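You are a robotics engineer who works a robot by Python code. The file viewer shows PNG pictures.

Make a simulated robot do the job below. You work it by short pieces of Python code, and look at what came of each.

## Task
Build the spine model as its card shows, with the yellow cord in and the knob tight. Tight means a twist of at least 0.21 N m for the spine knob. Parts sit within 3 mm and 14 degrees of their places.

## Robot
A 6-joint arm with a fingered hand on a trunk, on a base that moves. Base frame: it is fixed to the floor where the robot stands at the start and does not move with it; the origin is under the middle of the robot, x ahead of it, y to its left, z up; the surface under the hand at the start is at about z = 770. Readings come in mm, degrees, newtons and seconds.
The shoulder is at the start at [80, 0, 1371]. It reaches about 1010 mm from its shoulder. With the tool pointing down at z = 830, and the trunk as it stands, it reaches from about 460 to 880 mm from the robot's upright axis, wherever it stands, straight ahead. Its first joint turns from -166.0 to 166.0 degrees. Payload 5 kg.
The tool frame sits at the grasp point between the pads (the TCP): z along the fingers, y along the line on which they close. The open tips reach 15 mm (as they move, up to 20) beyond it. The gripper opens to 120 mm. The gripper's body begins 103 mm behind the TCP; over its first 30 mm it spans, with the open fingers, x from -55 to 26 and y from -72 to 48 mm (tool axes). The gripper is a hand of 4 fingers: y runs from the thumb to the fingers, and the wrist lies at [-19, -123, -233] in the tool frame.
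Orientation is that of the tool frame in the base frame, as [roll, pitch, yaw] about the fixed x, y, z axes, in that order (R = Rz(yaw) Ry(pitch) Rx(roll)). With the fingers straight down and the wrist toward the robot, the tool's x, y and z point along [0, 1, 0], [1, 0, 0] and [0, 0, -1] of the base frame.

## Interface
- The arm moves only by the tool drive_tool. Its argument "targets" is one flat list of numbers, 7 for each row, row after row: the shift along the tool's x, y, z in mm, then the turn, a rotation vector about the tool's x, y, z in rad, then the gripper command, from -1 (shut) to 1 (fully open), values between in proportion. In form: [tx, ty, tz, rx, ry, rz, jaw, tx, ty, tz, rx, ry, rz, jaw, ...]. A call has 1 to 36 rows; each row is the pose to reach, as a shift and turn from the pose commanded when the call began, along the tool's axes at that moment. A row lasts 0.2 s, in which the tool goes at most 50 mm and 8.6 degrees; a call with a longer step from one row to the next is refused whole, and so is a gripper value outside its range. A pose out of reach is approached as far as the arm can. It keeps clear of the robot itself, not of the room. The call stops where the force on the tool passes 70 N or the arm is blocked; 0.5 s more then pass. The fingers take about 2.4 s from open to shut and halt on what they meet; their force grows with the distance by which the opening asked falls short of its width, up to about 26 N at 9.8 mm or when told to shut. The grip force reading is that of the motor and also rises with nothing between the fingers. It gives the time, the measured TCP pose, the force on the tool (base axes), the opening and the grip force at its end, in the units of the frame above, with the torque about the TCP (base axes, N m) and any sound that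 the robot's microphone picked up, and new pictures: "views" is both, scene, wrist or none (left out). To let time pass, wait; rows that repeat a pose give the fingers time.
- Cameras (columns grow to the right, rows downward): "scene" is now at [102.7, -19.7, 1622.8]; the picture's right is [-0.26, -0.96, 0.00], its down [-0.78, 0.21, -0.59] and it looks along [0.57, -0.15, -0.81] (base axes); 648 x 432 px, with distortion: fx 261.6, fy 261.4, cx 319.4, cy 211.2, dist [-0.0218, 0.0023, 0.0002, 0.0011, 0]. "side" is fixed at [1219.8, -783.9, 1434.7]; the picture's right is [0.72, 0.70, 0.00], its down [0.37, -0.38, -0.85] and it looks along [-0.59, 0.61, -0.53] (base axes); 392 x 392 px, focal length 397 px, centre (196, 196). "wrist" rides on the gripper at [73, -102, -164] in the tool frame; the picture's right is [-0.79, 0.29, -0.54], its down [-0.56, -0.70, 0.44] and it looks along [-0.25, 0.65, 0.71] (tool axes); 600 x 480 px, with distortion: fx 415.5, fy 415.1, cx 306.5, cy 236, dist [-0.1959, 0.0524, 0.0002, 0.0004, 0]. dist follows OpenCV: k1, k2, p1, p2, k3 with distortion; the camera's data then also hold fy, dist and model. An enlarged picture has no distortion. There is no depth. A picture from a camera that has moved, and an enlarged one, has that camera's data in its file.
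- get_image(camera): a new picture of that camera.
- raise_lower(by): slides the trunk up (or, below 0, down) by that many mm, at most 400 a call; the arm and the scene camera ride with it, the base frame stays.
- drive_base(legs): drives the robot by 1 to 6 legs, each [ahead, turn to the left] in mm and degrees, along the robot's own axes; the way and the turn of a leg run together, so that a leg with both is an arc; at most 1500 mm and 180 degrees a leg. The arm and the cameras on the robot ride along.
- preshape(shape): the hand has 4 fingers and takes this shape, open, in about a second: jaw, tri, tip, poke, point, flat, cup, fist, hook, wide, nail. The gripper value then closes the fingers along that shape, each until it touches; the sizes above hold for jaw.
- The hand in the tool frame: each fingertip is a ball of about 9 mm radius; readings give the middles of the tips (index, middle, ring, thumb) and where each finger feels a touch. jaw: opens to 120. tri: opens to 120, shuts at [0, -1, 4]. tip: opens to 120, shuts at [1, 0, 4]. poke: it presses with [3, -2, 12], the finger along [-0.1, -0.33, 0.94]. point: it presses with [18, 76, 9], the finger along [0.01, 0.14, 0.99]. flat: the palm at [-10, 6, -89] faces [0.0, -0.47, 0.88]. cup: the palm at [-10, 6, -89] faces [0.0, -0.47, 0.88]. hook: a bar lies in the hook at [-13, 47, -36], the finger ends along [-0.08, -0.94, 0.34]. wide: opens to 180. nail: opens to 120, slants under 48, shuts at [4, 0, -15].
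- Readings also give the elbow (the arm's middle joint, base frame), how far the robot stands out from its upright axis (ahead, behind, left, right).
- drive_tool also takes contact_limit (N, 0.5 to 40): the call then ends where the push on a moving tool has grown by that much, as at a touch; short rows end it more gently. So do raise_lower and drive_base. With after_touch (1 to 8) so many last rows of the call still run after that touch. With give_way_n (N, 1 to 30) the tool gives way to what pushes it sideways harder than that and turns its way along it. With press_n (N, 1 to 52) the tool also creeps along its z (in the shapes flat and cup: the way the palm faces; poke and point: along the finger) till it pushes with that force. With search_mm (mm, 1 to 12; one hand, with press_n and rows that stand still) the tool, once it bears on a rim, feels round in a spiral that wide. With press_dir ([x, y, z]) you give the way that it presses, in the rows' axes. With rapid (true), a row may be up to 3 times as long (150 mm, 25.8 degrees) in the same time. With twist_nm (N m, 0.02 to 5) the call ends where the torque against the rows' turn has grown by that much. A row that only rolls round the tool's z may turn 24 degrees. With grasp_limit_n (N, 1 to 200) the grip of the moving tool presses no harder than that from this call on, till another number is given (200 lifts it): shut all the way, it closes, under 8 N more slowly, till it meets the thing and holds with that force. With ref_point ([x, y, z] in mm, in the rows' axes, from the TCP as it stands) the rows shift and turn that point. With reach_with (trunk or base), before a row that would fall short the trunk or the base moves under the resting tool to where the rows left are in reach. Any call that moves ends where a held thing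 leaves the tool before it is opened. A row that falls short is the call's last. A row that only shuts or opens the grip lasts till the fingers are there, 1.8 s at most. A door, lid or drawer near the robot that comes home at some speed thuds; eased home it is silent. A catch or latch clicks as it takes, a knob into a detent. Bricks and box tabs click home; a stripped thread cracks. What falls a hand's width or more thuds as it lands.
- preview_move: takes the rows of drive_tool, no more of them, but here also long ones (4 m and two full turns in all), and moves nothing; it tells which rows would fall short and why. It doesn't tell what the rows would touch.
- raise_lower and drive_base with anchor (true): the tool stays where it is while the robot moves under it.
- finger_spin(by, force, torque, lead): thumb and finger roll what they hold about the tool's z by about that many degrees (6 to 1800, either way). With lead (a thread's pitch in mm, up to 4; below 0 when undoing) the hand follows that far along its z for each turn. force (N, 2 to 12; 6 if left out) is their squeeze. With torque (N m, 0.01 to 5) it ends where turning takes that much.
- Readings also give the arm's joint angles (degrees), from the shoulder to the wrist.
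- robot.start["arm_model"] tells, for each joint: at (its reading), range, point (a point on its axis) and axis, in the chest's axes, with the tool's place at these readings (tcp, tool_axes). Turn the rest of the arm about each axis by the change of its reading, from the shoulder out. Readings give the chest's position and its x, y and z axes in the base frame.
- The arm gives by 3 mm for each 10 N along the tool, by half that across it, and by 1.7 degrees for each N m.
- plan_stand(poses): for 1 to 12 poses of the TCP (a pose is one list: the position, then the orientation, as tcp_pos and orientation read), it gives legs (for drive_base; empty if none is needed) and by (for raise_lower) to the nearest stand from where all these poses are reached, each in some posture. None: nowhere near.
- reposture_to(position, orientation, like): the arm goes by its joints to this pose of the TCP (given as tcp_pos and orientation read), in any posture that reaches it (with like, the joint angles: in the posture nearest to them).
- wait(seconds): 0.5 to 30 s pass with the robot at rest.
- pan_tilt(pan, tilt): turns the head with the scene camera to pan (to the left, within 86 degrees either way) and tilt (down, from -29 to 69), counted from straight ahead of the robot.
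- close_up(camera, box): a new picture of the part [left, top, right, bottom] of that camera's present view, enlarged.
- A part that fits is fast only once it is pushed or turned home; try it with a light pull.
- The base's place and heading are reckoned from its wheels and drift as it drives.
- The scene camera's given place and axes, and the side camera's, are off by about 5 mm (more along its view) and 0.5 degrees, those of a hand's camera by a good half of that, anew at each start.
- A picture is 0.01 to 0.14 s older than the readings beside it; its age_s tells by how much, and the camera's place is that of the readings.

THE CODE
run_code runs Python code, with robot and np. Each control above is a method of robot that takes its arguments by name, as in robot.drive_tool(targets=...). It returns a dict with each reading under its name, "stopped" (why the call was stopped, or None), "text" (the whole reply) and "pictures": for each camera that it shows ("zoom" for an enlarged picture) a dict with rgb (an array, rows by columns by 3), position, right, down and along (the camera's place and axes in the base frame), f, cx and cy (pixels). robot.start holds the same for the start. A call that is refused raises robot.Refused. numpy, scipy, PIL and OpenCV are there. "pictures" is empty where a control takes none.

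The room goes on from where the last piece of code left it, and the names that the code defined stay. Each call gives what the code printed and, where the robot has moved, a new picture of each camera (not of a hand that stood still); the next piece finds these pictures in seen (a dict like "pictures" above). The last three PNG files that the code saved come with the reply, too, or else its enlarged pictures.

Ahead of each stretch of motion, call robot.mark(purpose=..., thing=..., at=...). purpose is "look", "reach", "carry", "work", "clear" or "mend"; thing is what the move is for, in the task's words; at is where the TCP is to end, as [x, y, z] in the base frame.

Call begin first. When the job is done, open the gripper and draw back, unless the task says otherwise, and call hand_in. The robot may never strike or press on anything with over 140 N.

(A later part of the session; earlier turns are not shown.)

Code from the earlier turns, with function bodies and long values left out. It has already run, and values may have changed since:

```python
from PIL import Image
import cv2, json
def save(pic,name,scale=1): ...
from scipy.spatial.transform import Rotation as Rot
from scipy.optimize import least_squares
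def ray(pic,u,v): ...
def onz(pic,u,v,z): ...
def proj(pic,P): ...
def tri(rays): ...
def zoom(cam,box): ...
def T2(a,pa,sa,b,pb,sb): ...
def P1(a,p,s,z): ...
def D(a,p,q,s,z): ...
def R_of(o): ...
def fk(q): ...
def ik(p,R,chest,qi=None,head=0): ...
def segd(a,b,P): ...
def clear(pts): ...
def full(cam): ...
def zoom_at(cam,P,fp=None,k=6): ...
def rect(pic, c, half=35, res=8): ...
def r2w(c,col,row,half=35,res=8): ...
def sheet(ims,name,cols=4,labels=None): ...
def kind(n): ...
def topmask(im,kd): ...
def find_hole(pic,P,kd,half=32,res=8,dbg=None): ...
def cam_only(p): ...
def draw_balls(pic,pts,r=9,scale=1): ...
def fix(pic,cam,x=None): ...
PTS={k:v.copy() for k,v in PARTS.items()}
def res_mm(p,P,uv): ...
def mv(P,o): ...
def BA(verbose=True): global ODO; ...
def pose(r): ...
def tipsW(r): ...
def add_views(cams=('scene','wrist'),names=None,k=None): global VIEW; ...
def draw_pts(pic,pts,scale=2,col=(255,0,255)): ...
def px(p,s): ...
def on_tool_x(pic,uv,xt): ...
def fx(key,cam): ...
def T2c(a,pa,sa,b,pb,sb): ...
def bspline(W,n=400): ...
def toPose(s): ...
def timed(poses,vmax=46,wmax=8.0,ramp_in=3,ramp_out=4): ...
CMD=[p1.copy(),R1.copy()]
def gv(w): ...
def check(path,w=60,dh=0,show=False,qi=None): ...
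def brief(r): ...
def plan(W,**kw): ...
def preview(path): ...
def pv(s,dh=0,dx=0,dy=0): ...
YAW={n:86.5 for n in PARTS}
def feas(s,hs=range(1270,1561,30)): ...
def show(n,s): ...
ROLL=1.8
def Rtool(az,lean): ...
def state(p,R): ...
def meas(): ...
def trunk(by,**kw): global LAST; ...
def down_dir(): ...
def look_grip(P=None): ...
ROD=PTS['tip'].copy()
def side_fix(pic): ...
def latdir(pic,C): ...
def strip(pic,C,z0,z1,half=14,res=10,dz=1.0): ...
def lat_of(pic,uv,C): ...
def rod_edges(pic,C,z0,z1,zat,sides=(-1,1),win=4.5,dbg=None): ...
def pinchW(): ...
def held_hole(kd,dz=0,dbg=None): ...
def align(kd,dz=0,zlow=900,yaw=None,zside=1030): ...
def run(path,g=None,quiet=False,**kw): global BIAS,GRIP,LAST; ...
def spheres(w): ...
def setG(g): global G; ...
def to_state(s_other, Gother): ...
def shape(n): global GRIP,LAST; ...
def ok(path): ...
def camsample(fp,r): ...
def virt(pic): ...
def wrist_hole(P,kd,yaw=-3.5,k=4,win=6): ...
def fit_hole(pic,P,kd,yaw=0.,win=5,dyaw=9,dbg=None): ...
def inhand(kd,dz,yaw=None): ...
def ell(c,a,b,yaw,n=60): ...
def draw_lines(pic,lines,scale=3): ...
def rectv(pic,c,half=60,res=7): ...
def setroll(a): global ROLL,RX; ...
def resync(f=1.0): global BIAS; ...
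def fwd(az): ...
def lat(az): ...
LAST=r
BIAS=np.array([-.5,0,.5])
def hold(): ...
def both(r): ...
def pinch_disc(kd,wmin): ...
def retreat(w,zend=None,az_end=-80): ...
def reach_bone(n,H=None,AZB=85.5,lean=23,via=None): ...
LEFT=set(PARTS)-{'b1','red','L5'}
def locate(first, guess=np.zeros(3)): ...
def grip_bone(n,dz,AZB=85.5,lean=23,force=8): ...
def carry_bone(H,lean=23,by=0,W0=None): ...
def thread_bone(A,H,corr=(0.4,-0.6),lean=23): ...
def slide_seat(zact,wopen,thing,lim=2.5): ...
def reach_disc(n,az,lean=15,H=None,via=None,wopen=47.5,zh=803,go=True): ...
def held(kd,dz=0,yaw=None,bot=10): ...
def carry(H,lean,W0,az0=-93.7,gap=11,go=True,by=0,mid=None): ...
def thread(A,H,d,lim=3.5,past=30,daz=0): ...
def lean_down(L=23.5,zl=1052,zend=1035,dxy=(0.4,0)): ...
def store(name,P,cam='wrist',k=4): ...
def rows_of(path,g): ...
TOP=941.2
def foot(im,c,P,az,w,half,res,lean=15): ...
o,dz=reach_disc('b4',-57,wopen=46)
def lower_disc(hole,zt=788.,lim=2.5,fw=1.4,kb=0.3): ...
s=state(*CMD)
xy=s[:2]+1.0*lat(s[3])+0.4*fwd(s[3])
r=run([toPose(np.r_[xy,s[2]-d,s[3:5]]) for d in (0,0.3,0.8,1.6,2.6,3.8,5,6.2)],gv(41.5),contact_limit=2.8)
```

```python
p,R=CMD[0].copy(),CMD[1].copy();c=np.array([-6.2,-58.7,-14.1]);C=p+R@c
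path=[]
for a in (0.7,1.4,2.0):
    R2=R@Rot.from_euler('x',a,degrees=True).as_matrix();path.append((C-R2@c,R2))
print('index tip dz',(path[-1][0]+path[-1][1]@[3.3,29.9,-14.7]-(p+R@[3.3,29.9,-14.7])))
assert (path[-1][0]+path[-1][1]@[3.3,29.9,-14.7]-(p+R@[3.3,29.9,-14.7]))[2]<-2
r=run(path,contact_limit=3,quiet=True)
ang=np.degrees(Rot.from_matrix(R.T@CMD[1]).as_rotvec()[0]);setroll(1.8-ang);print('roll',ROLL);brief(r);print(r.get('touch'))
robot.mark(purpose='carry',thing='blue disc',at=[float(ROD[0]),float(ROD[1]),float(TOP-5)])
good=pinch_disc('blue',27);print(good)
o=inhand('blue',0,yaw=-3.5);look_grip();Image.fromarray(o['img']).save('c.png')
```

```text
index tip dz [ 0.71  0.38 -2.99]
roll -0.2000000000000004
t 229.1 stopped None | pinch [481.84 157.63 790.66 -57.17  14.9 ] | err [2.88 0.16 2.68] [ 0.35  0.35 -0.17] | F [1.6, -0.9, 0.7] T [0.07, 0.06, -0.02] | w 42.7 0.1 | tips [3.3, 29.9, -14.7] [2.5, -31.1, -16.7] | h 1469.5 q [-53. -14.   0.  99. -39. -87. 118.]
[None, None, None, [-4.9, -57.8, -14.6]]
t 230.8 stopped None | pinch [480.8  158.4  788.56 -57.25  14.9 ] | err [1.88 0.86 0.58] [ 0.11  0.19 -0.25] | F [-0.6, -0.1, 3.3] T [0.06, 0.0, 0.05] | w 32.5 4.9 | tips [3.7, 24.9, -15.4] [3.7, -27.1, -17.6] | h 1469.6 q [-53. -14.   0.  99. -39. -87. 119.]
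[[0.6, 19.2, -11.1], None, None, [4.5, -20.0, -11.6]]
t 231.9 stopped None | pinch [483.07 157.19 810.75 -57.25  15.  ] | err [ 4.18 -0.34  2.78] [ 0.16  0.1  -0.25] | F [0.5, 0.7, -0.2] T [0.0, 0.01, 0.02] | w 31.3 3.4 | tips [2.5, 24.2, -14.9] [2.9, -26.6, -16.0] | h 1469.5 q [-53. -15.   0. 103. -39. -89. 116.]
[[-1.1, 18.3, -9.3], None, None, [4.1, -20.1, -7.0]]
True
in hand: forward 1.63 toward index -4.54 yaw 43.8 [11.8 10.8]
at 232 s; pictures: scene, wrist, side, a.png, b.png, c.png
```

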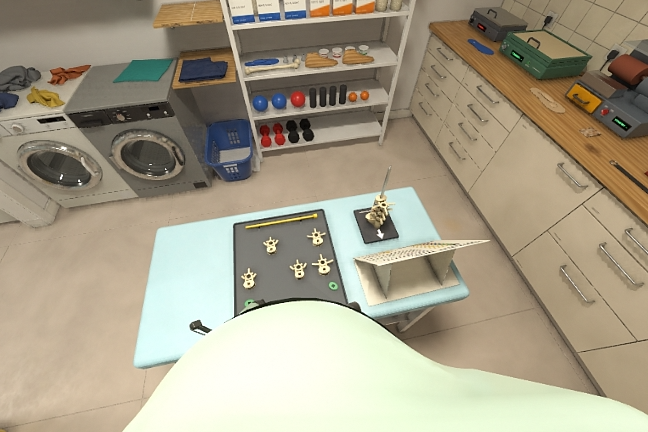

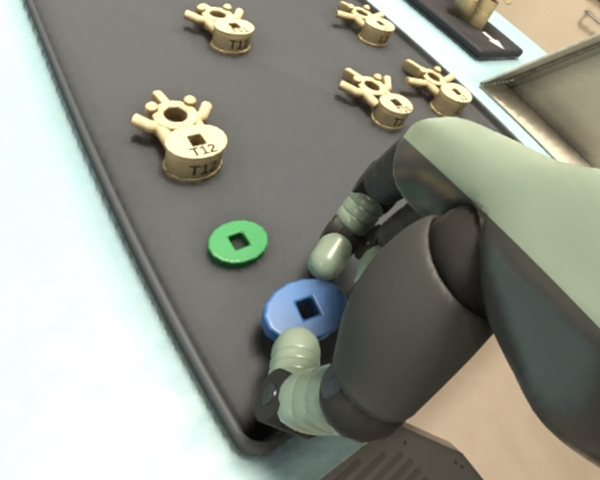

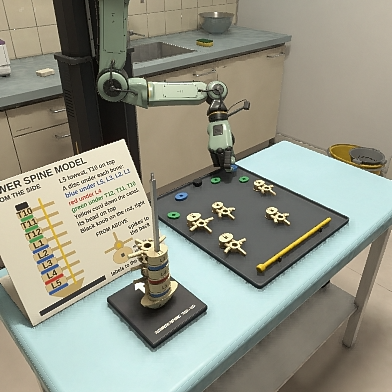

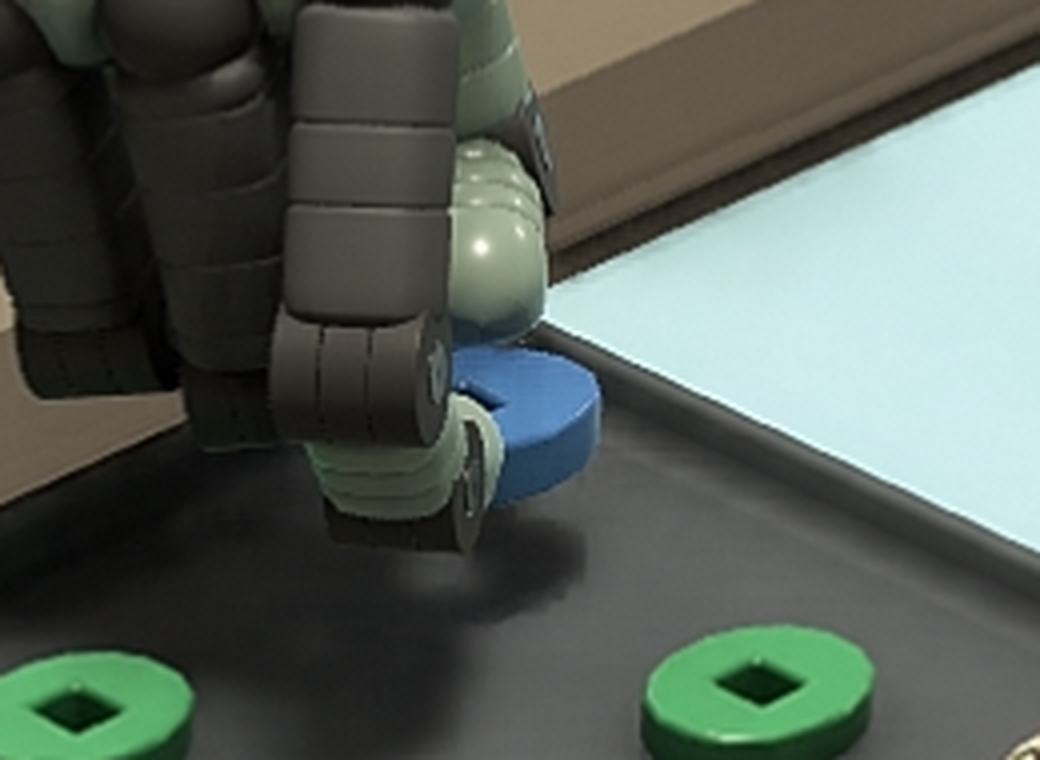

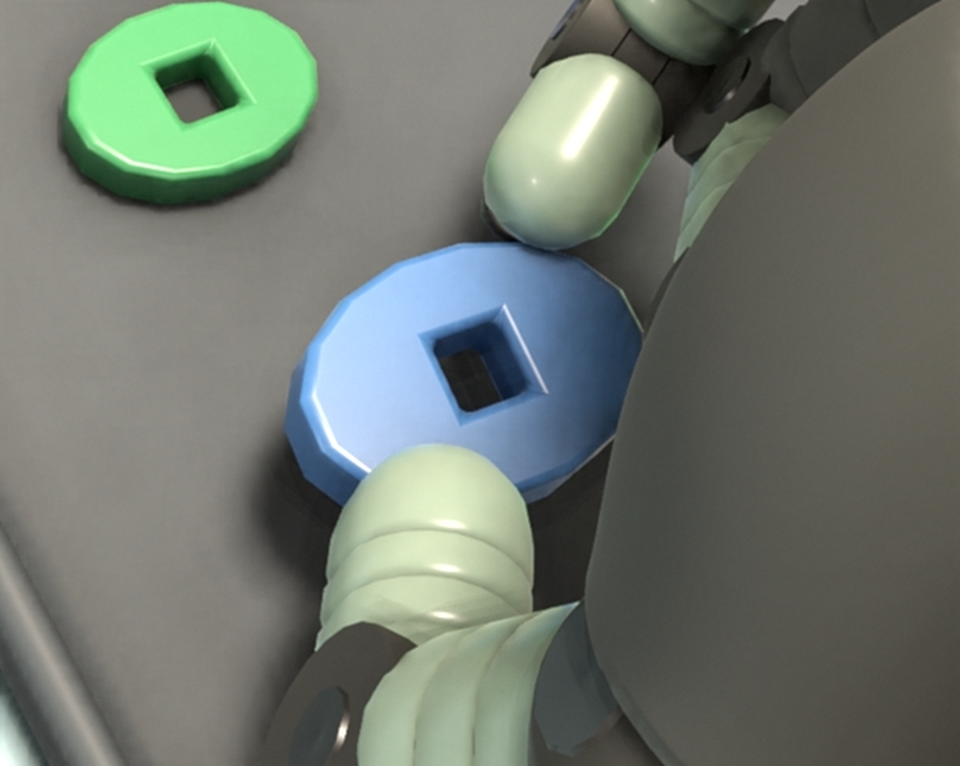

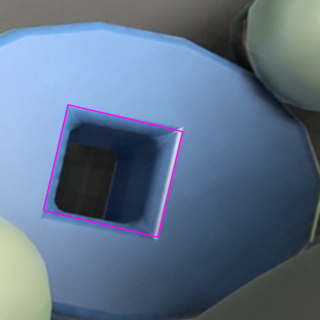

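```python
def wait(t):
    global LAST
    LAST=robot.wait(seconds=t);brief(LAST);print(LAST.get('touch'));return LAST
wait(1.5)
o=inhand('blue',-6,yaw=-13);look_grip();Image.fromarray(o['img']).save('c.png')
```

```text
t 233.4 stopped None | pinch [483.08 157.23 810.66 -57.27  14.9 ] | err [ 4.18 -0.34  2.68] [ 0.03  0.14 -0.27] | F [-0.6, -0.3, -0.4] T [-0.07, 0.01, 0.02] | w 31.3 3.3 | tips [2.5, 24.2, -14.9] [2.9, -26.6, -16.0] | h 1469.5 q [-53. -15.   0. 103. -39. -89. 116.]
[[-1.1, 18.2, -9.2], None, None, [4.4, -19.6, -6.7]]
in hand: forward 0.69 toward index -0.83 yaw 43.7 [12.2 11.3]
at 233 s; pictures: scene, wrist, side, a.png, b.png, c.png
```

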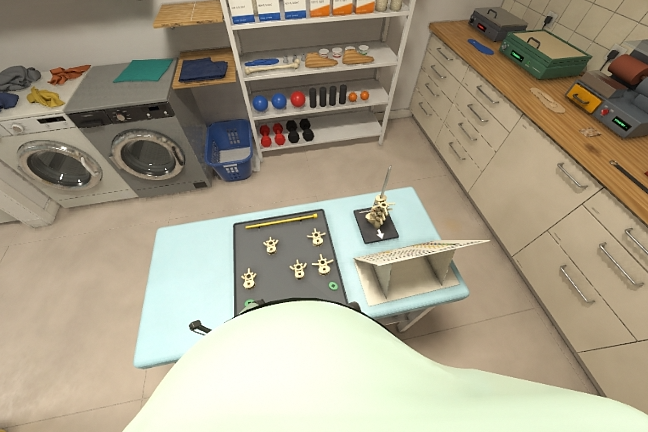

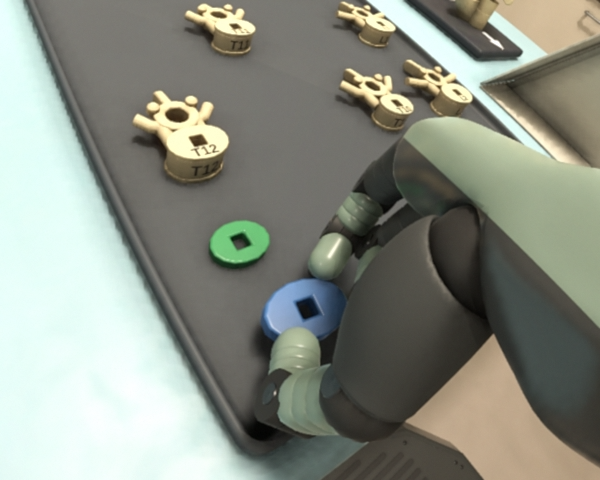

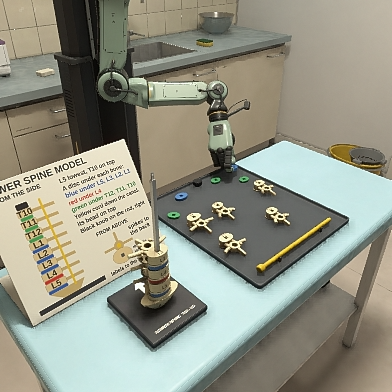

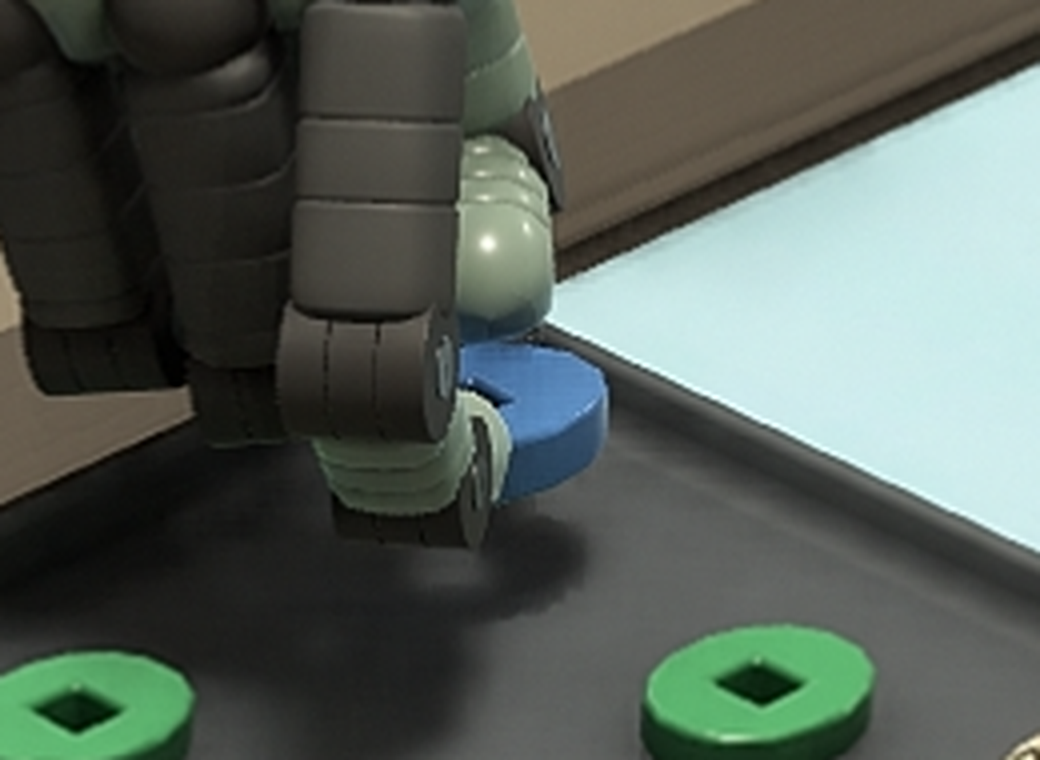

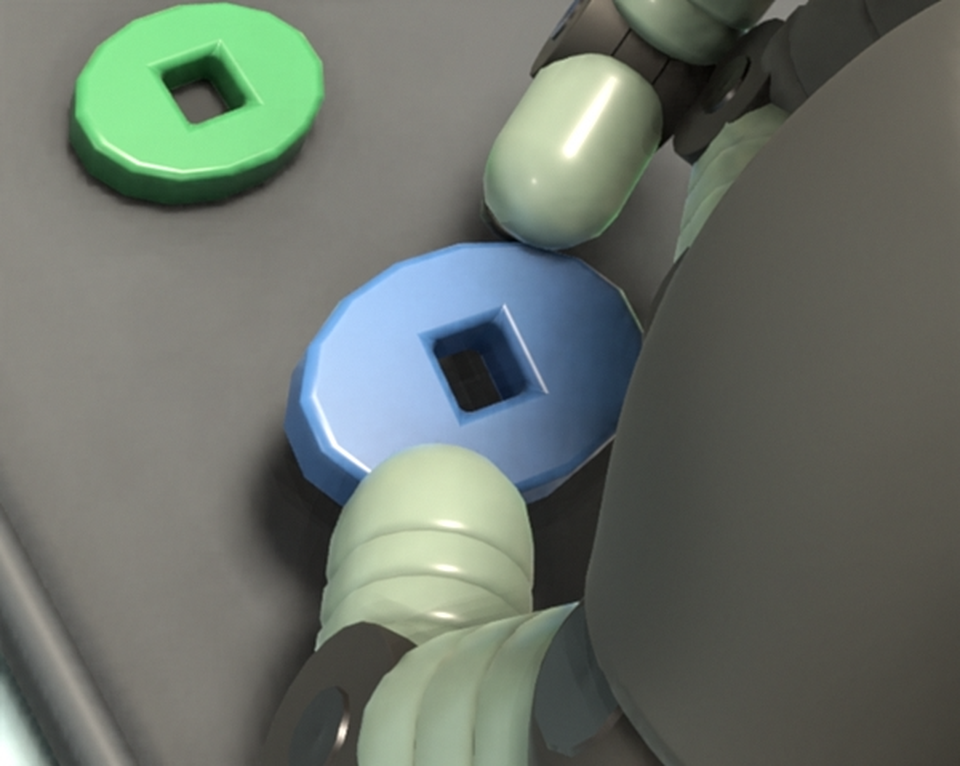

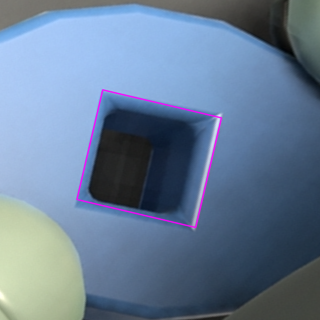

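```python
DIM={'blue':(22.,15.6,10.),'green':(17.6,13.4,7.)}
def disc_pts(x,kd,n=40):
    a,b,h=DIM[kd];t=np.linspace(0,2*np.pi,n,endpoint=False);R=Rot.from_euler('z',x[5],degrees=True)
    R=Rot.from_rotvec(np.radians([x[3],x[4],0]))*R
    top=np.c_[a*np.cos(t),b*np.sin(t),np.full(n,-0.3)];bot=top+[0,0,-h+0.6]
    return R.apply(np.r_[top,bot])+x[:3],R
def colmask(rgb,kd):
    f=rgb.astype(float)+4
    if kd=='blue': return (f[...,2]/f[...,0]>1.3)&(f[...,2]/f[...,1]>1.12)
    return (f[...,1]/f[...,0]>1.35)&(f[...,1]/f[...,2]>1.25)
def outline(pic,P,kd):
    m=cv2.morphologyEx(colmask(cv2.GaussianBlur(pic['rgb'],(0,0),1),kd).astype(np.uint8),cv2.MORPH_OPEN,np.ones((3,3)))
    cs,_=cv2.findContours(m,cv2.RETR_EXTERNAL,cv2.CHAIN_APPROX_NONE);uv=proj(pic,P)[0]
    c=max(cs,key=lambda c:cv2.contourArea(c)/(1+(np.linalg.norm(c[:,0].mean(0)-uv)/60)**4));hull=cv2.convexHull(c)
    pts=c[:,0].astype(float);d=np.array([cv2.pointPolygonTest(hull,(float(a),float(b)),True) for a,b in pts]);pts=pts[d<1.5]
    f=cv2.GaussianBlur(pic['rgb'],(0,0),1).astype(float)+4;cen=pts.mean(0);keep=[]
    for q in pts:
        o=np.int32(np.round(q+5*(q-cen)/np.linalg.norm(q-cen)));o=np.clip(o,0,[f.shape[1]-1,f.shape[0]-1]);keep.append(f[o[1],o[0]])
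    return pts,np.array(keep)
def fit_disc(views,x0,kd,corners=None,cw=4,hs=5.9):
    def f(x):
        P,R=disc_pts(x,kd);r=[]
        for pic,pts in views:
            hull=cv2.convexHull(proj(pic,P).astype(np.float32));sc=np.linalg.norm(x[:3]-pic['position'])/pic['f']
            r+=[(cv2.pointPolygonTest(hull,(float(a),float(b)),True)-.5)*sc for a,b in pts]
        for pic,uv in corners or []:
            C=R.apply(hs*np.array([[1,1,0],[1,-1,0],[-1,-1,0],[-1,1,0.]]))+x[:3];pr=proj(pic,C);sc=np.linalg.norm(x[:3]-pic['position'])/pic['f']
            for q in uv: r+=list(cw*sc*(pr[np.argmin(np.linalg.norm(pr-q,axis=1))]-q))
        return np.array(r)
    s=least_squares(f,x0,loss='soft_l1',f_scale=.15,diff_step=None,x_scale=1,jac=lambda x:np.array([(f(x+.03*e)-f(x-.03*e))/.06 for e in np.eye(6)]).T)
    return s.x,np.median(abs(s.fun))
def draw_disc(pic,x,kd,pts=None,scale=1.6):
    im=cv2.resize(pic['rgb'],None,fx=scale,fy=scale,interpolation=cv2.INTER_CUBIC);P,R=disc_pts(x,kd);n=len(P)//2
    for Q in (P[:n],P[n:],R.apply(5.9*np.array([[1,1,0],[1,-1,0],[-1,-1,0],[-1,1,0.]]))+x[:3]):
        cv2.polylines(im,[np.int32(((proj(pic,Q)+.5)*scale-.5)*16)],True,(255,0,255),1,cv2.LINE_AA,4)
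    if pts is not None:
        for q in pts: cv2.circle(im,tuple(np.int32((q+.5)*scale-.5)),1,(255,255,0),-1)
    return im
zw=virt(zoom('wrist',[240,220,375,400]));s=state(*CMD);print(zw['rgb'].shape)
pts,bg=outline(zw,s[:3]+[0,0,-6],'blue')
keep=(abs(bg[:,1]/bg[:,0]-1)<.06)&(pts[:,0]<385);pts=pts[keep][::4]
cn=(np.array([[504,305],[548,393],[461,423],[419,334]])+.5)/1.6-.5
x,e=fit_disc([(zw,pts)],np.r_[s[:3]+[0,0,-6],0,0,77],'blue',[(zw,cn)])
P,R=disc_pts(x,'blue');nz=R.apply([0,0,1]);print(x-np.r_[s[:3],0,0,0],e,'tilt toward index',np.degrees(nz[:2]@lat(s[3])),'toward fwd',np.degrees(nz[:2]@fwd(s[3])))
for t in (LAST['touch'][0],LAST['touch'][3]): print('contact in disc frame',R.inv().apply(CMD[0]+CMD[1]@np.array(t)-x[:3]))
Image.fromarray(draw_disc(zw,x,'blue',pts)).save('a.png')
```

```text
(479, 600, 3)
[ 0.35  0.25 -7.74 -0.87 -2.87 79.26] 0.13998506642536243 tilt toward index -2.29075519841636 toward fwd -1.9358530347666336
contact in disc frame [-14.85 -11.52  -0.46]
contact in disc frame [16.57 10.35 -0.01]
at 233 s; pictures: a.png
```

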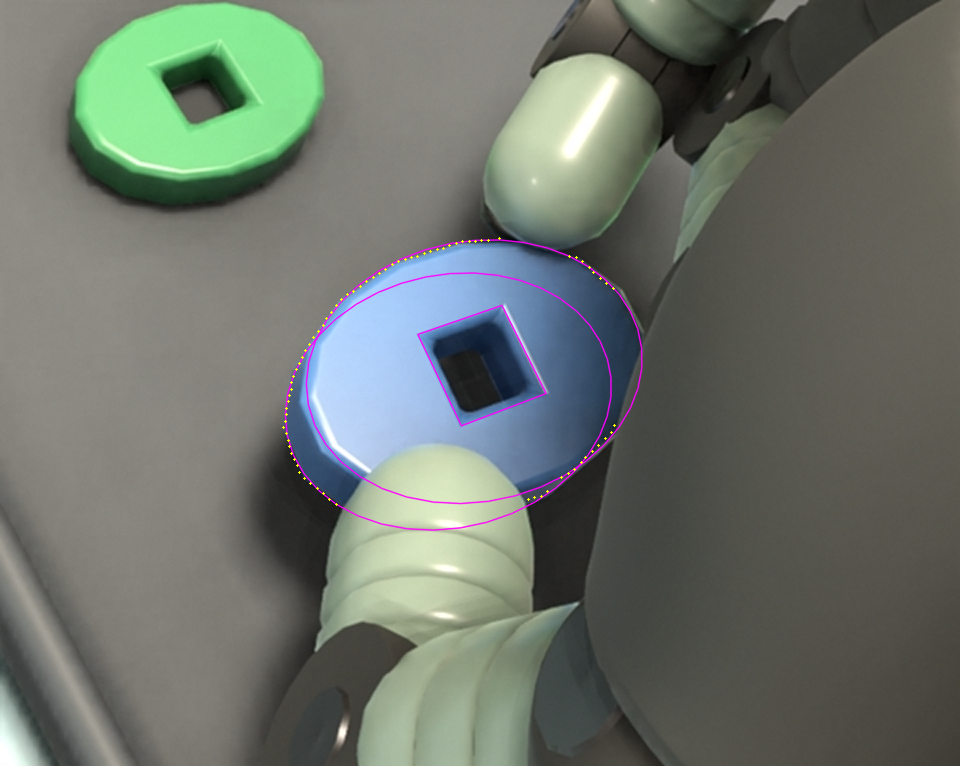

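```python
robot.mark(purpose='mend',thing='blue disc',at=[534.,72.,781.])
resync();s=state(*CMD);print(s)
path=plan([s+[14,-22,2,3,0],[530,78,811,-48,15],[534,72,809,-47,15],[534,72,803,-47,15]],vmax=25,ramp_in=2,ramp_out=3);T=check(path,w=35);assert ok(path)
r=run(path);print(r.get('touch'))
if both(r):
    s=state(*CMD);r=run([toPose(s-[0,0,d,0,0]) for d in np.arange(1.5,14,1.5)],contact_limit=1.8);print(r.get('touch'))
o=inhand('blue',-7,yaw=-3);look_grip()
```

```text
[482.22 157.64 810.05 -57.16  14.94]
rows 7 ikerr 0.0 j4min 103 j6min -88 armaxis-card 350 hand-card 249 hand-rod 450 lowest 793
would fall short: row 4, 5, 6, 7 (row 4: the arm would meet the robot's body; short by 25.0 mm and 2.0 degrees; the last pose is in reach with the trunk moved by -250.0 mm; with reach_with the robot looks for a place from which the rows are in reach)
Traceback (most recent call last):
  File "code103", line 3, in <module>
    path=plan([s+[14,-22,2,3,0],[530,78,811,-48,15],[534,72,809,-47,15],[534,72,803,-47,15]],vmax=25,ramp_in=2,ramp_out=3);T=check(path,w=35);assert ok(path)
                                                                                                                                                     ~~^^^^^^
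AssertionError
at 233 s; pictures: scene, wrist, side
```

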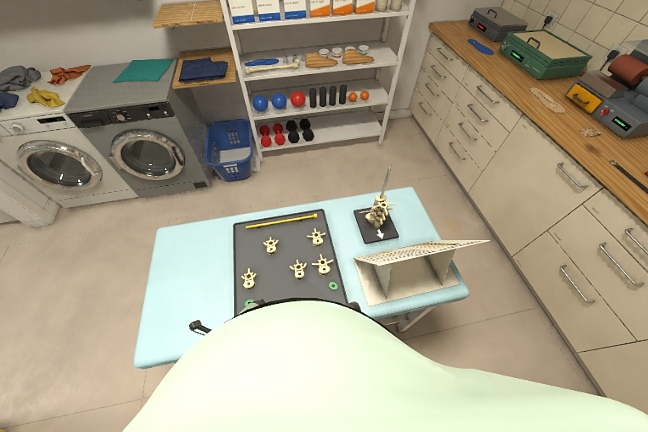

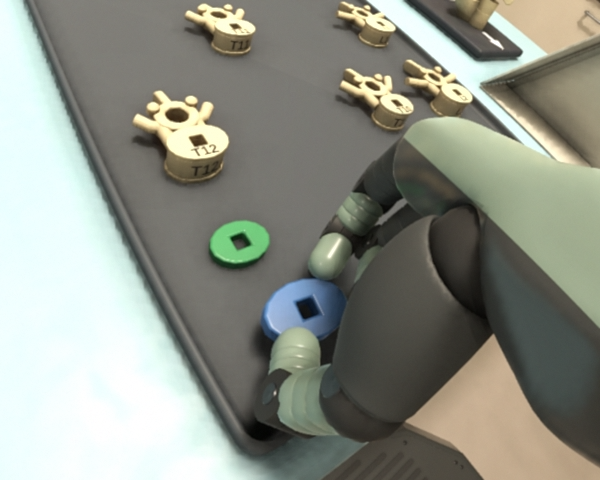

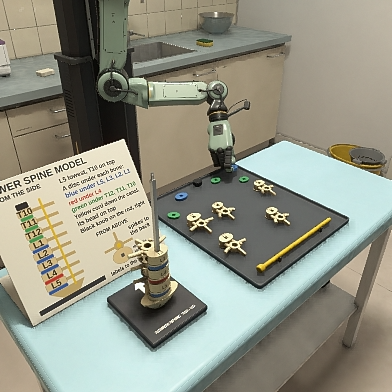

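```python
robot.mark(purpose='mend',thing='blue disc',at=[556.,62.,781.])
path=plan([s+[18,-22,2,0,0],[551,69,811,-57,15],[556,62,809,-57,15],[556,62,803,-57,15]],vmax=25,ramp_in=2,ramp_out=3);T=check(path,w=35);assert ok(path)
r=run(path);print(r.get('touch'))
if both(r):
    s=state(*CMD);r=run([toPose(s-[0,0,d,0,0]) for d in np.arange(1.5,14,1.5)],contact_limit=1.8);print(r.get('touch'))
o=inhand('blue',-7,yaw=-12);look_grip()
```

```text
rows 8 ikerr 0.0 j4min 102 j6min -88 armaxis-card 349 hand-card 240 hand-rod 436 lowest 793
t 235.1 stopped stopped in row 7: the held thing left the tool; the commanded pose is now the measured one | pinch [535.47  84.45 810.56 -57.07  14.8 ] | err [0. 0. 0.] [0. 0. 0.] | F [-0.1, 0.3, 0.1] T [-0.02, 0.04, 0.06] | w 17.7 0.0 | tips [4.0, 16.6, -13.9] [3.8, -20.6, -17.2] | h 1469.5 q [-34. -16.   0. 104. -38. -77. 101.]
None
in hand: forward -1.69 toward index -7.89 yaw 20.8 [11.6 10.2]
at 236 s; pictures: scene, wrist, side, a.png, b.png
```

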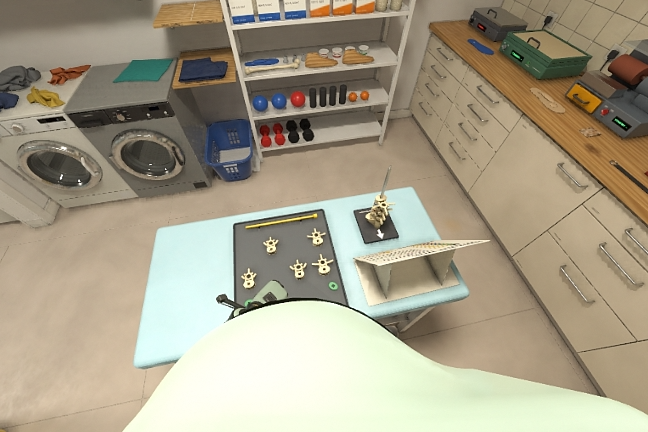

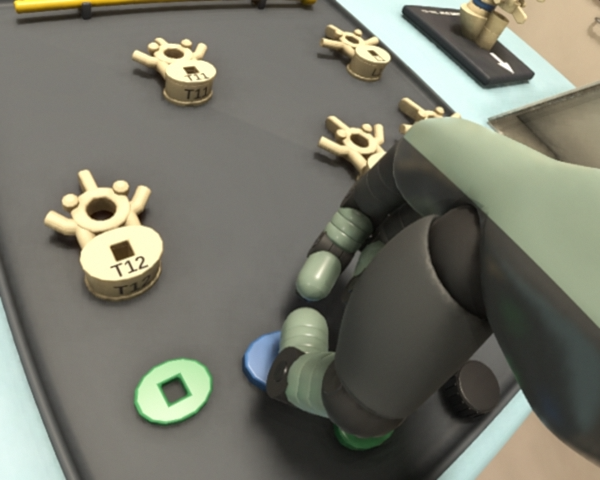

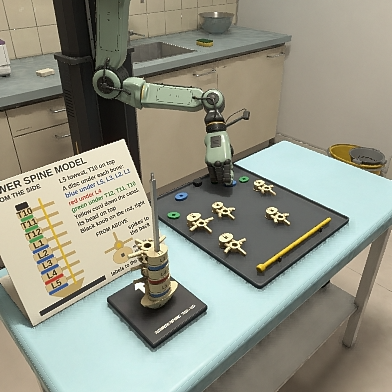

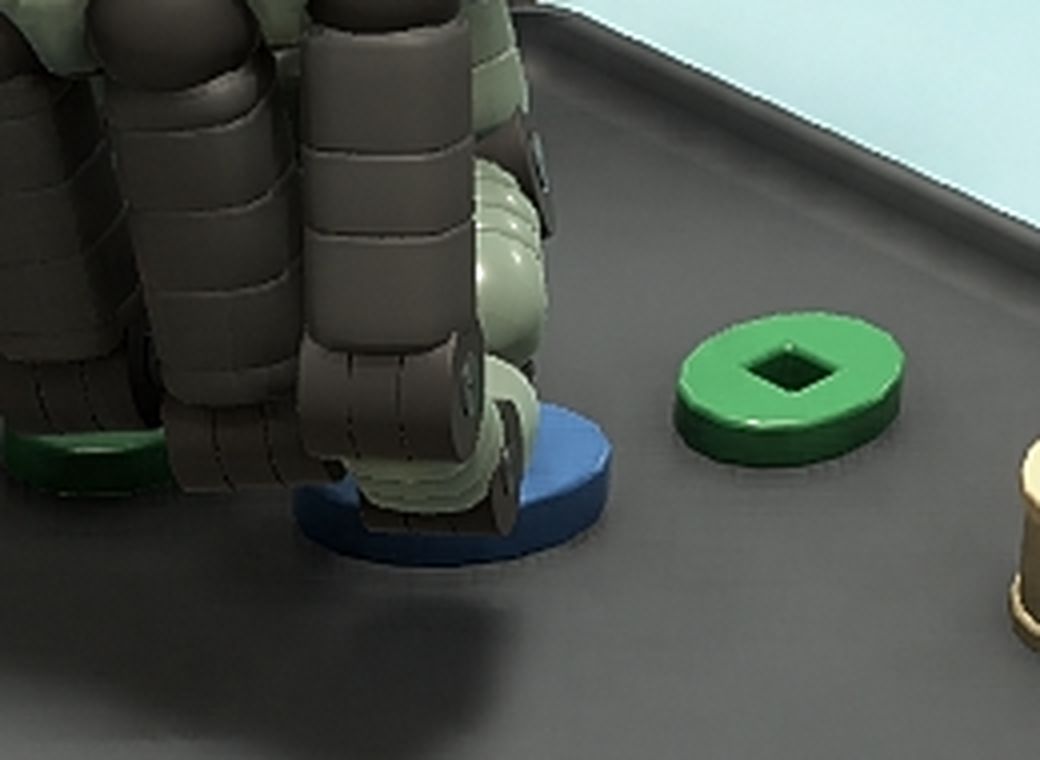

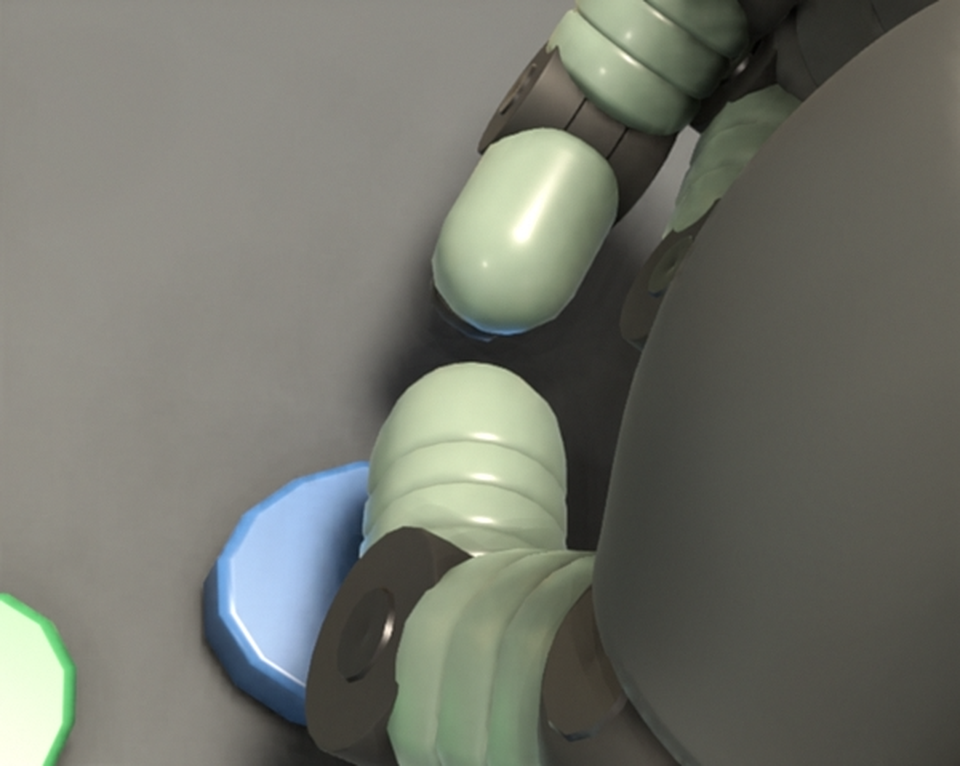

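```python
GRIP=gv(17.7)
sh=locate('g3',np.zeros(3))
zw=virt(zoom('wrist',[225,290,345,410]));zs_=side_fix(zoom_at('side',[525,100,785],k=6))
a=rectv(zw,np.r_[525,100,788.]+sh,half=50,res=8);b=rectv(zs_,[525,100,788.],half=50,res=8)
sheet([a,b],'a.png',2)
pts,bg=outline(zw,np.r_[522,108,786.],'blue');keep=(abs(bg[:,1]/bg[:,0]-1)<.06)&(bg[:,0]>70);pts=pts[keep][::3]
im=zw['rgb'].copy()
for q in pts: cv2.circle(im,tuple(np.int32(q)),1,(255,255,0),-1)
Image.fromarray(im).save('b.png')
ps,bs=outline(zs_,np.r_[522,108,783.],'blue');keep=(abs(bs[:,1]/bs[:,0]-1)<.1)&(bs[:,0]>55);ps=ps[keep][::2]
im=zs_['rgb'].copy()
for q in ps: cv2.circle(im,tuple(np.int32(q)),0,(255,255,0),-1)
Image.fromarray(im).resize((1000,1000),Image.LANCZOS).save('c.png')
```

```text
shift [-0.67 -1.9  -0.59] {'g3': np.float64(0.3), 'T11': np.float64(0.2), 'T12': np.float64(0.4)}
at 236 s; pictures: a.png, b.png, c.png
```

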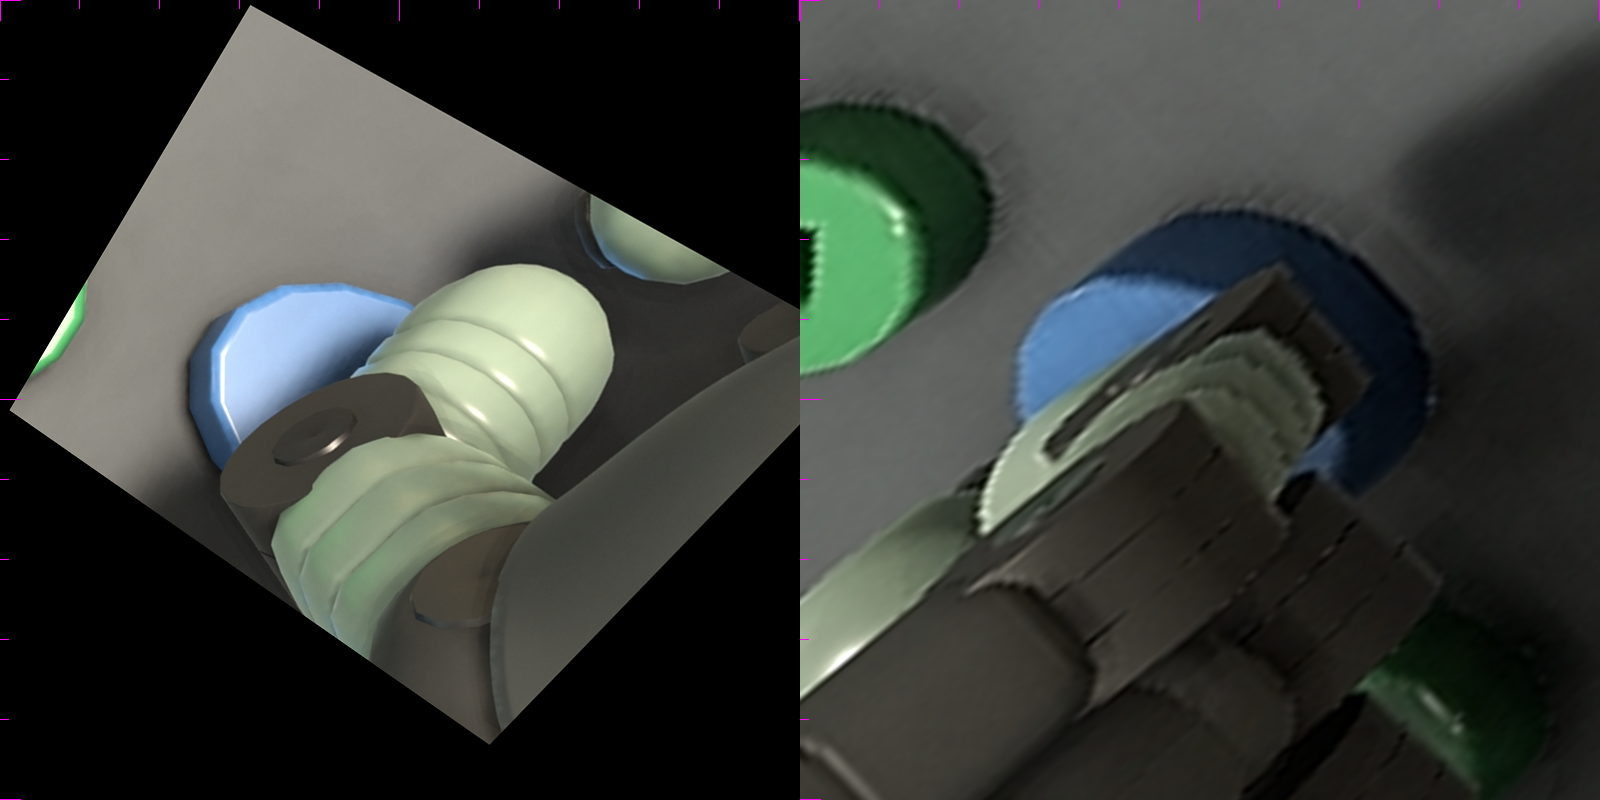

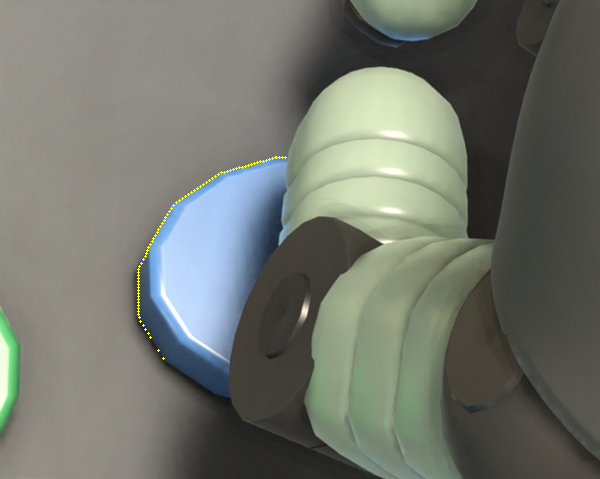

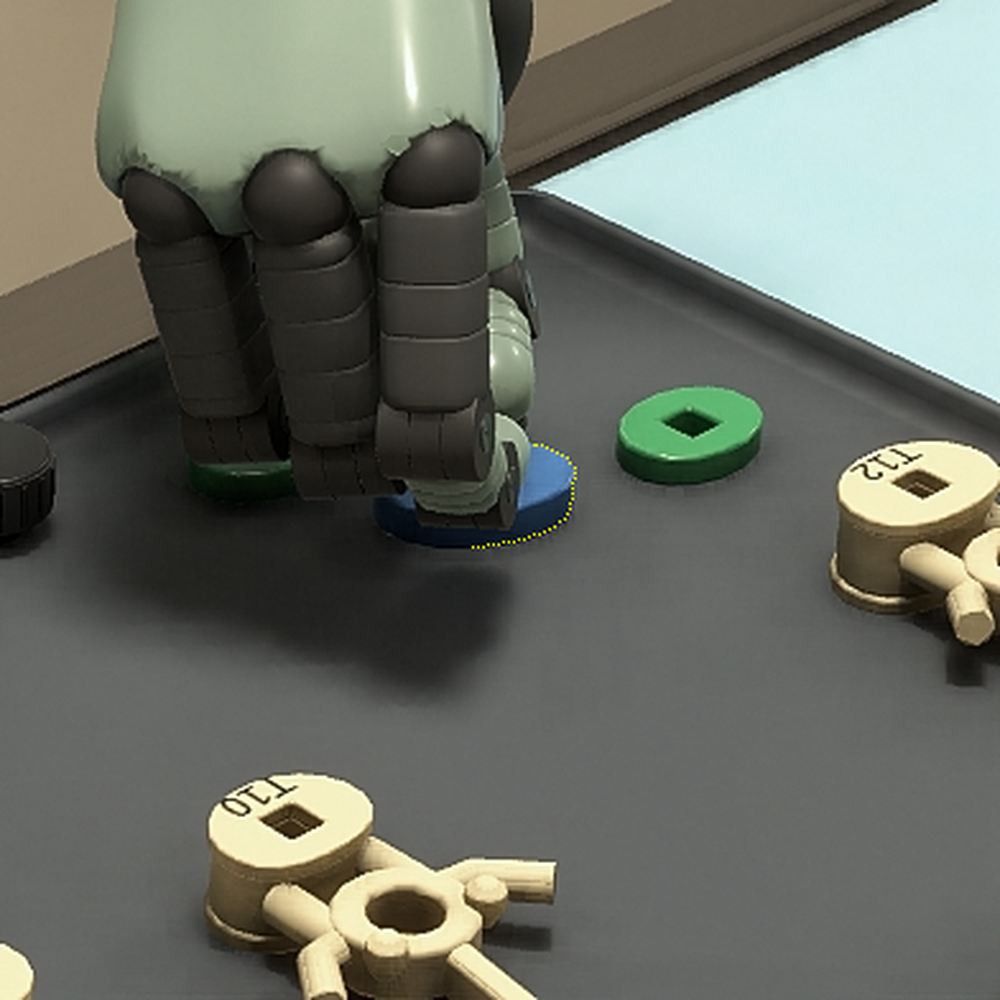

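```python
ps,bs=outline(zs_,np.r_[522,108,783.],'blue');keep=(abs(bs[:,1]/bs[:,0]-1)<.12)&(ps[:,1]>200)|(ps[:,0]>205)&(abs(bs[:,1]/bs[:,0]-1)<.1);ps=ps[keep][::2]
def fit_flat(views,x0,kd,ztop):
    def f(x):
        r=[]
        for k,(pic,pts,off) in enumerate(views):
            P,R=disc_pts(np.r_[x[0]+off[0],x[1]+off[1],ztop+off[2],0,0,x[2]],kd)
            if k: P=P+[x[3],x[4],0]
            hull=cv2.convexHull(proj(pic,P).astype(np.float32));sc=np.linalg.norm(P[0]-pic['position'])/pic['f']
            r+=[(cv2.pointPolygonTest(hull,(float(a),float(b)),True)-.5)*sc for a,b in pts]
        return np.r_[r,x[3:]*.5]
    s=least_squares(f,np.r_[x0,0,0],loss='soft_l1',f_scale=.2,jac=lambda x:np.array([(f(x+.05*e)-f(x-.05*e))/.1 for e in np.eye(5)]).T)
    return s.x,np.median(abs(s.fun))
x,e=fit_flat([(zw,pts,sh),(zs_,ps,np.zeros(3))],[523.5,102.5,70],'blue',788.);print(x,e)
a=draw_disc(zw,np.r_[np.r_[x[:2],788]+sh,0,0,x[2]],'blue',pts,1.5);b=draw_disc(zs_,np.r_[x[0]+x[3],x[1]+x[4],788,0,0,x[2]],'blue',ps,4)[500:1220,450:1150]
sheet([a,b],'a.png',2)
for az in (x[2]-90,x[2]+90,-133,x[2]-180,-80): show('b4',[x[0],x[1],788,az,15])
for az in (-3.7,-15,-25): show('top',[752,-405,1135,az,15]);show('seat',[752,-405,951,az,23.5]);print(feas([752,-405,951,az,23.5],hs=[1440,1470,1500]))
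```

```text
[521.79 103.32  54.71  -0.65   0.59] 0.1338502445044677
b4 [np.float64(-35.29407045475676), 15] None
b4 [np.float64(144.70592954524324), 15] ((1480, -112, 241, 304), (1540, -97, 281, 321))
b4 [-133, 15] ((1510, -108, 177, 372), (1510, -108, 177, 372))
b4 [np.float64(-125.29407045475676), 15] ((1480, -112, 153, 367), (1540, -101, 174, 382))
b4 [-80, 15] ((1330, -112, 66, 369), (1540, -84, 82, 376))
top [-3.7, 15] ((1270, -110, 338, 85), (1540, -87, 289, 244))
seat [-3.7, 23.5] ((1270, -96, 301, 24), (1480, -68, 304, 172))
[(1440, -77, 294, 140), (1470, -71, 300, 164)]
top [-15, 15] ((1270, -109, 336, 66), (1540, -84, 278, 228))
seat [-15, 23.5] ((1270, -94, 289, 11), (1540, -55, 297, 175))
[(1440, -74, 272, 112), (1470, -70, 274, 131), (1500, -65, 279, 150)]
top [-25, 15] ((1270, -109, 337, 52), (1540, -82, 271, 218))
seat [-25, 23.5] ((1270, -91, 281, 5), (1540, -56, 268, 153))
[(1440, -71, 258, 97), (1470, -67, 258, 114), (1500, -63, 260, 132)]
at 236 s; pictures: a.png
```

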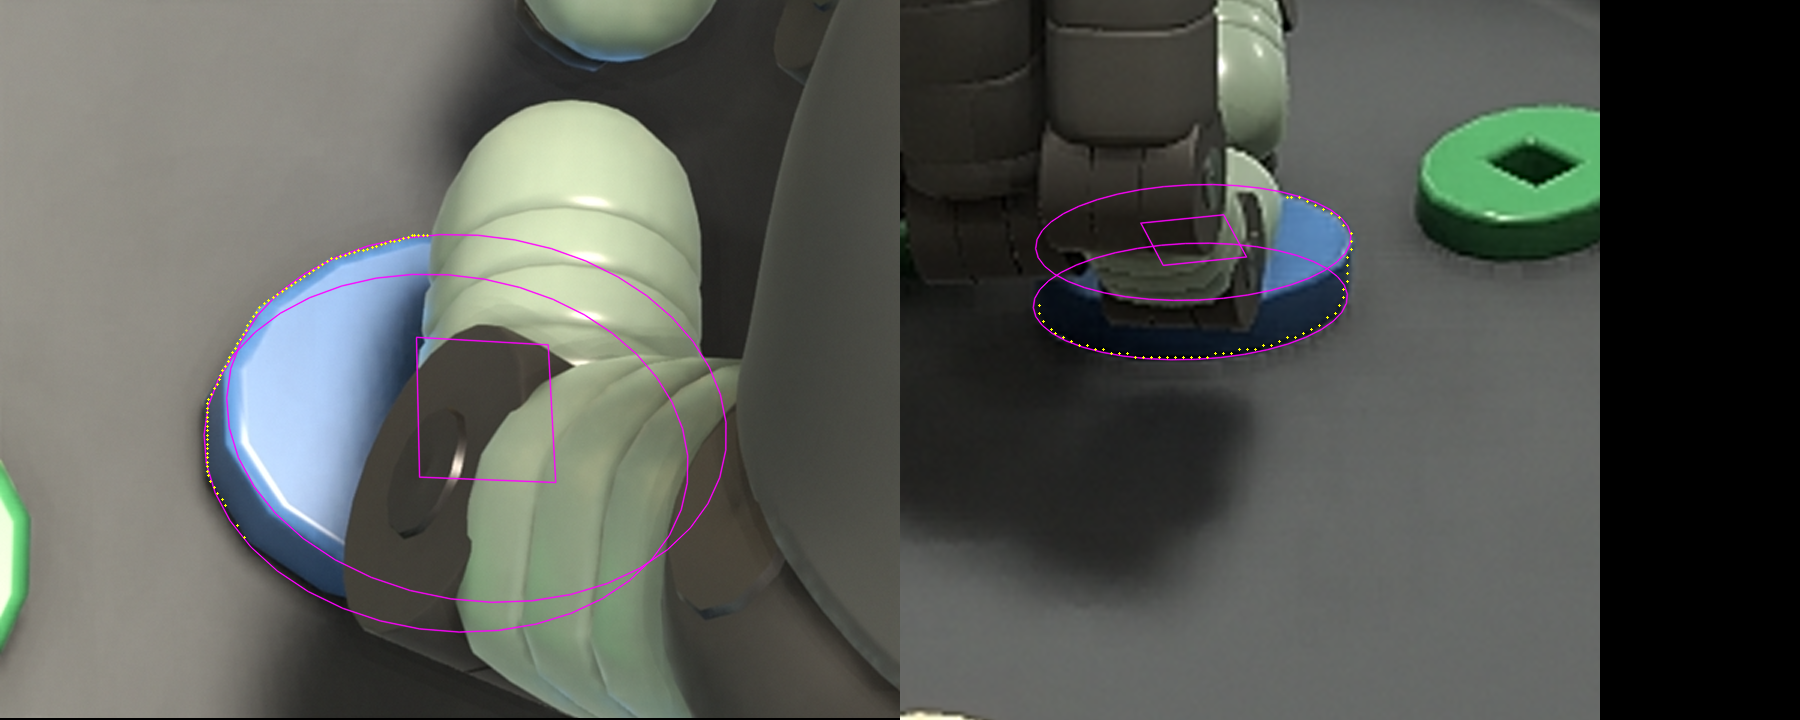

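```python
PTS['b4']=np.r_[x[:2],788.02];YAW['b4']=x[2];LEFT.add('b4')
setroll(1.8);s=state(*CMD);print(s)
for az in (-35.3,-40,-44,-48,-52):
    for lean in (15,10):
        e=np.r_[PTS['b4'][:2]+sh[:2]-1.4*fwd(az),803,az,lean];path=plan([0.5*(s+e),e,e-[0,0,17,0,0]],vmax=15);print(az,lean,end=' ');T=check(path,w=40);ok(path)
```

```text
[535.47  84.45 810.56 -56.56  14.81]
-35.3 15 rows 7 ikerr 0.0 j4min 103 j6min -75 armaxis-card 358 hand-card 265 hand-rod 467 lowest 775
would fall short: row 2, 3, 4, 5, 6, 7 (row 2: the arm would meet the robot's body; short by 4.0 mm and 4.0 degrees; no clear posture reaches the last pose from here; it does with the base -100.0 mm ahead and 0.0 to the left; it does with the tool turned by [-15.0, -2.0, -3.0] degrees about the base axes; with reach_with the robot looks for a place from which the rows are in reach)
-35.3 10 rows 7 ikerr 0.0 j4min 102 j6min -76 armaxis-card 360 hand-card 265 hand-rod 467 lowest 775
would fall short: row 2, 3, 4, 5, 6, 7 (row 2: the arm would meet the robot's body; short by 3.0 mm and 3.0 degrees; the last pose is in reach with the trunk moved by -250.0 mm; with reach_with the robot looks for a place from which the rows are in reach)
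-40 15 rows 7 ikerr 0.0 j4min 102 j6min -76 armaxis-card 361 hand-card 265 hand-rod 467 lowest 775
would fall short: row 2, 3, 4, 5, 6, 7 (row 2: the arm would meet the robot's body; short by 4.0 mm and 3.0 degrees; the last pose is in reach with the trunk moved by -250.0 mm; with reach_with the robot looks for a place from which the rows are in reach)
-40 10 rows 7 ikerr 0.0 j4min 102 j6min -76 armaxis-card 361 hand-card 265 hand-rod 467 lowest 775
would fall short: row 3, 4, 5, 6, 7 (row 3: the arm would meet the robot's body; short by 9.0 mm and 6.0 degrees; the last pose is in reach with the trunk moved by 50.0 mm; with reach_with the robot looks for a place from which the rows are in reach)
-44 15 rows 6 ikerr 0.0 j4min 101 j6min -75 armaxis-card 361 hand-card 266 hand-rod 468 lowest 775
would fall short: row 2, 3, 4, 5, 6 (row 2: the arm would meet the robot's body; short by 7.0 mm and 4.0 degrees; the last pose is in reach with the trunk moved by -250.0 mm; with reach_with the robot looks for a place from which the rows are in reach)
-44 10 rows 6 ikerr 0.0 j4min 101 j6min -76 armaxis-card 361 hand-card 266 hand-rod 468 lowest 775
would fall short: row 3, 4, 5 (row 3: the arm would meet the robot's body; short by 10.0 mm and 5.0 degrees; the last pose is in reach with the trunk moved by 50.0 mm; with reach_with the robot looks for a place from which the rows are in reach)
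-48 15 rows 6 ikerr 0.0 j4min 101 j6min -76 armaxis-card 361 hand-card 266 hand-rod 468 lowest 775
would fall short: row 2, 3, 4, 5, 6 (row 2: the arm would meet the robot's body; short by 4.0 mm and 2.0 degrees; the last pose is in reach with the trunk moved by 50.0 mm; with reach_with the robot looks for a place from which the rows are in reach)
-48 10 rows 6 ikerr 0.0 j4min 100 j6min -77 armaxis-card 361 hand-card 266 hand-rod 468 lowest 775
-52 15 rows 6 ikerr 0.0 j4min 100 j6min -76 armaxis-card 362 hand-card 266 hand-rod 468 lowest 775
would fall short: row 3 (row 3: the arm would meet the robot's body; short by 6.0 mm and 1.0 degrees; another posture of the arm reaches the last pose; with reach_with the robot looks for a place from which the rows are in reach)
-52 10 rows 6 ikerr 0.0 j4min 99 j6min -79 armaxis-card 362 hand-card 267 hand-rod 468 lowest 775
at 236 s; pictures: scene, wrist, side
```

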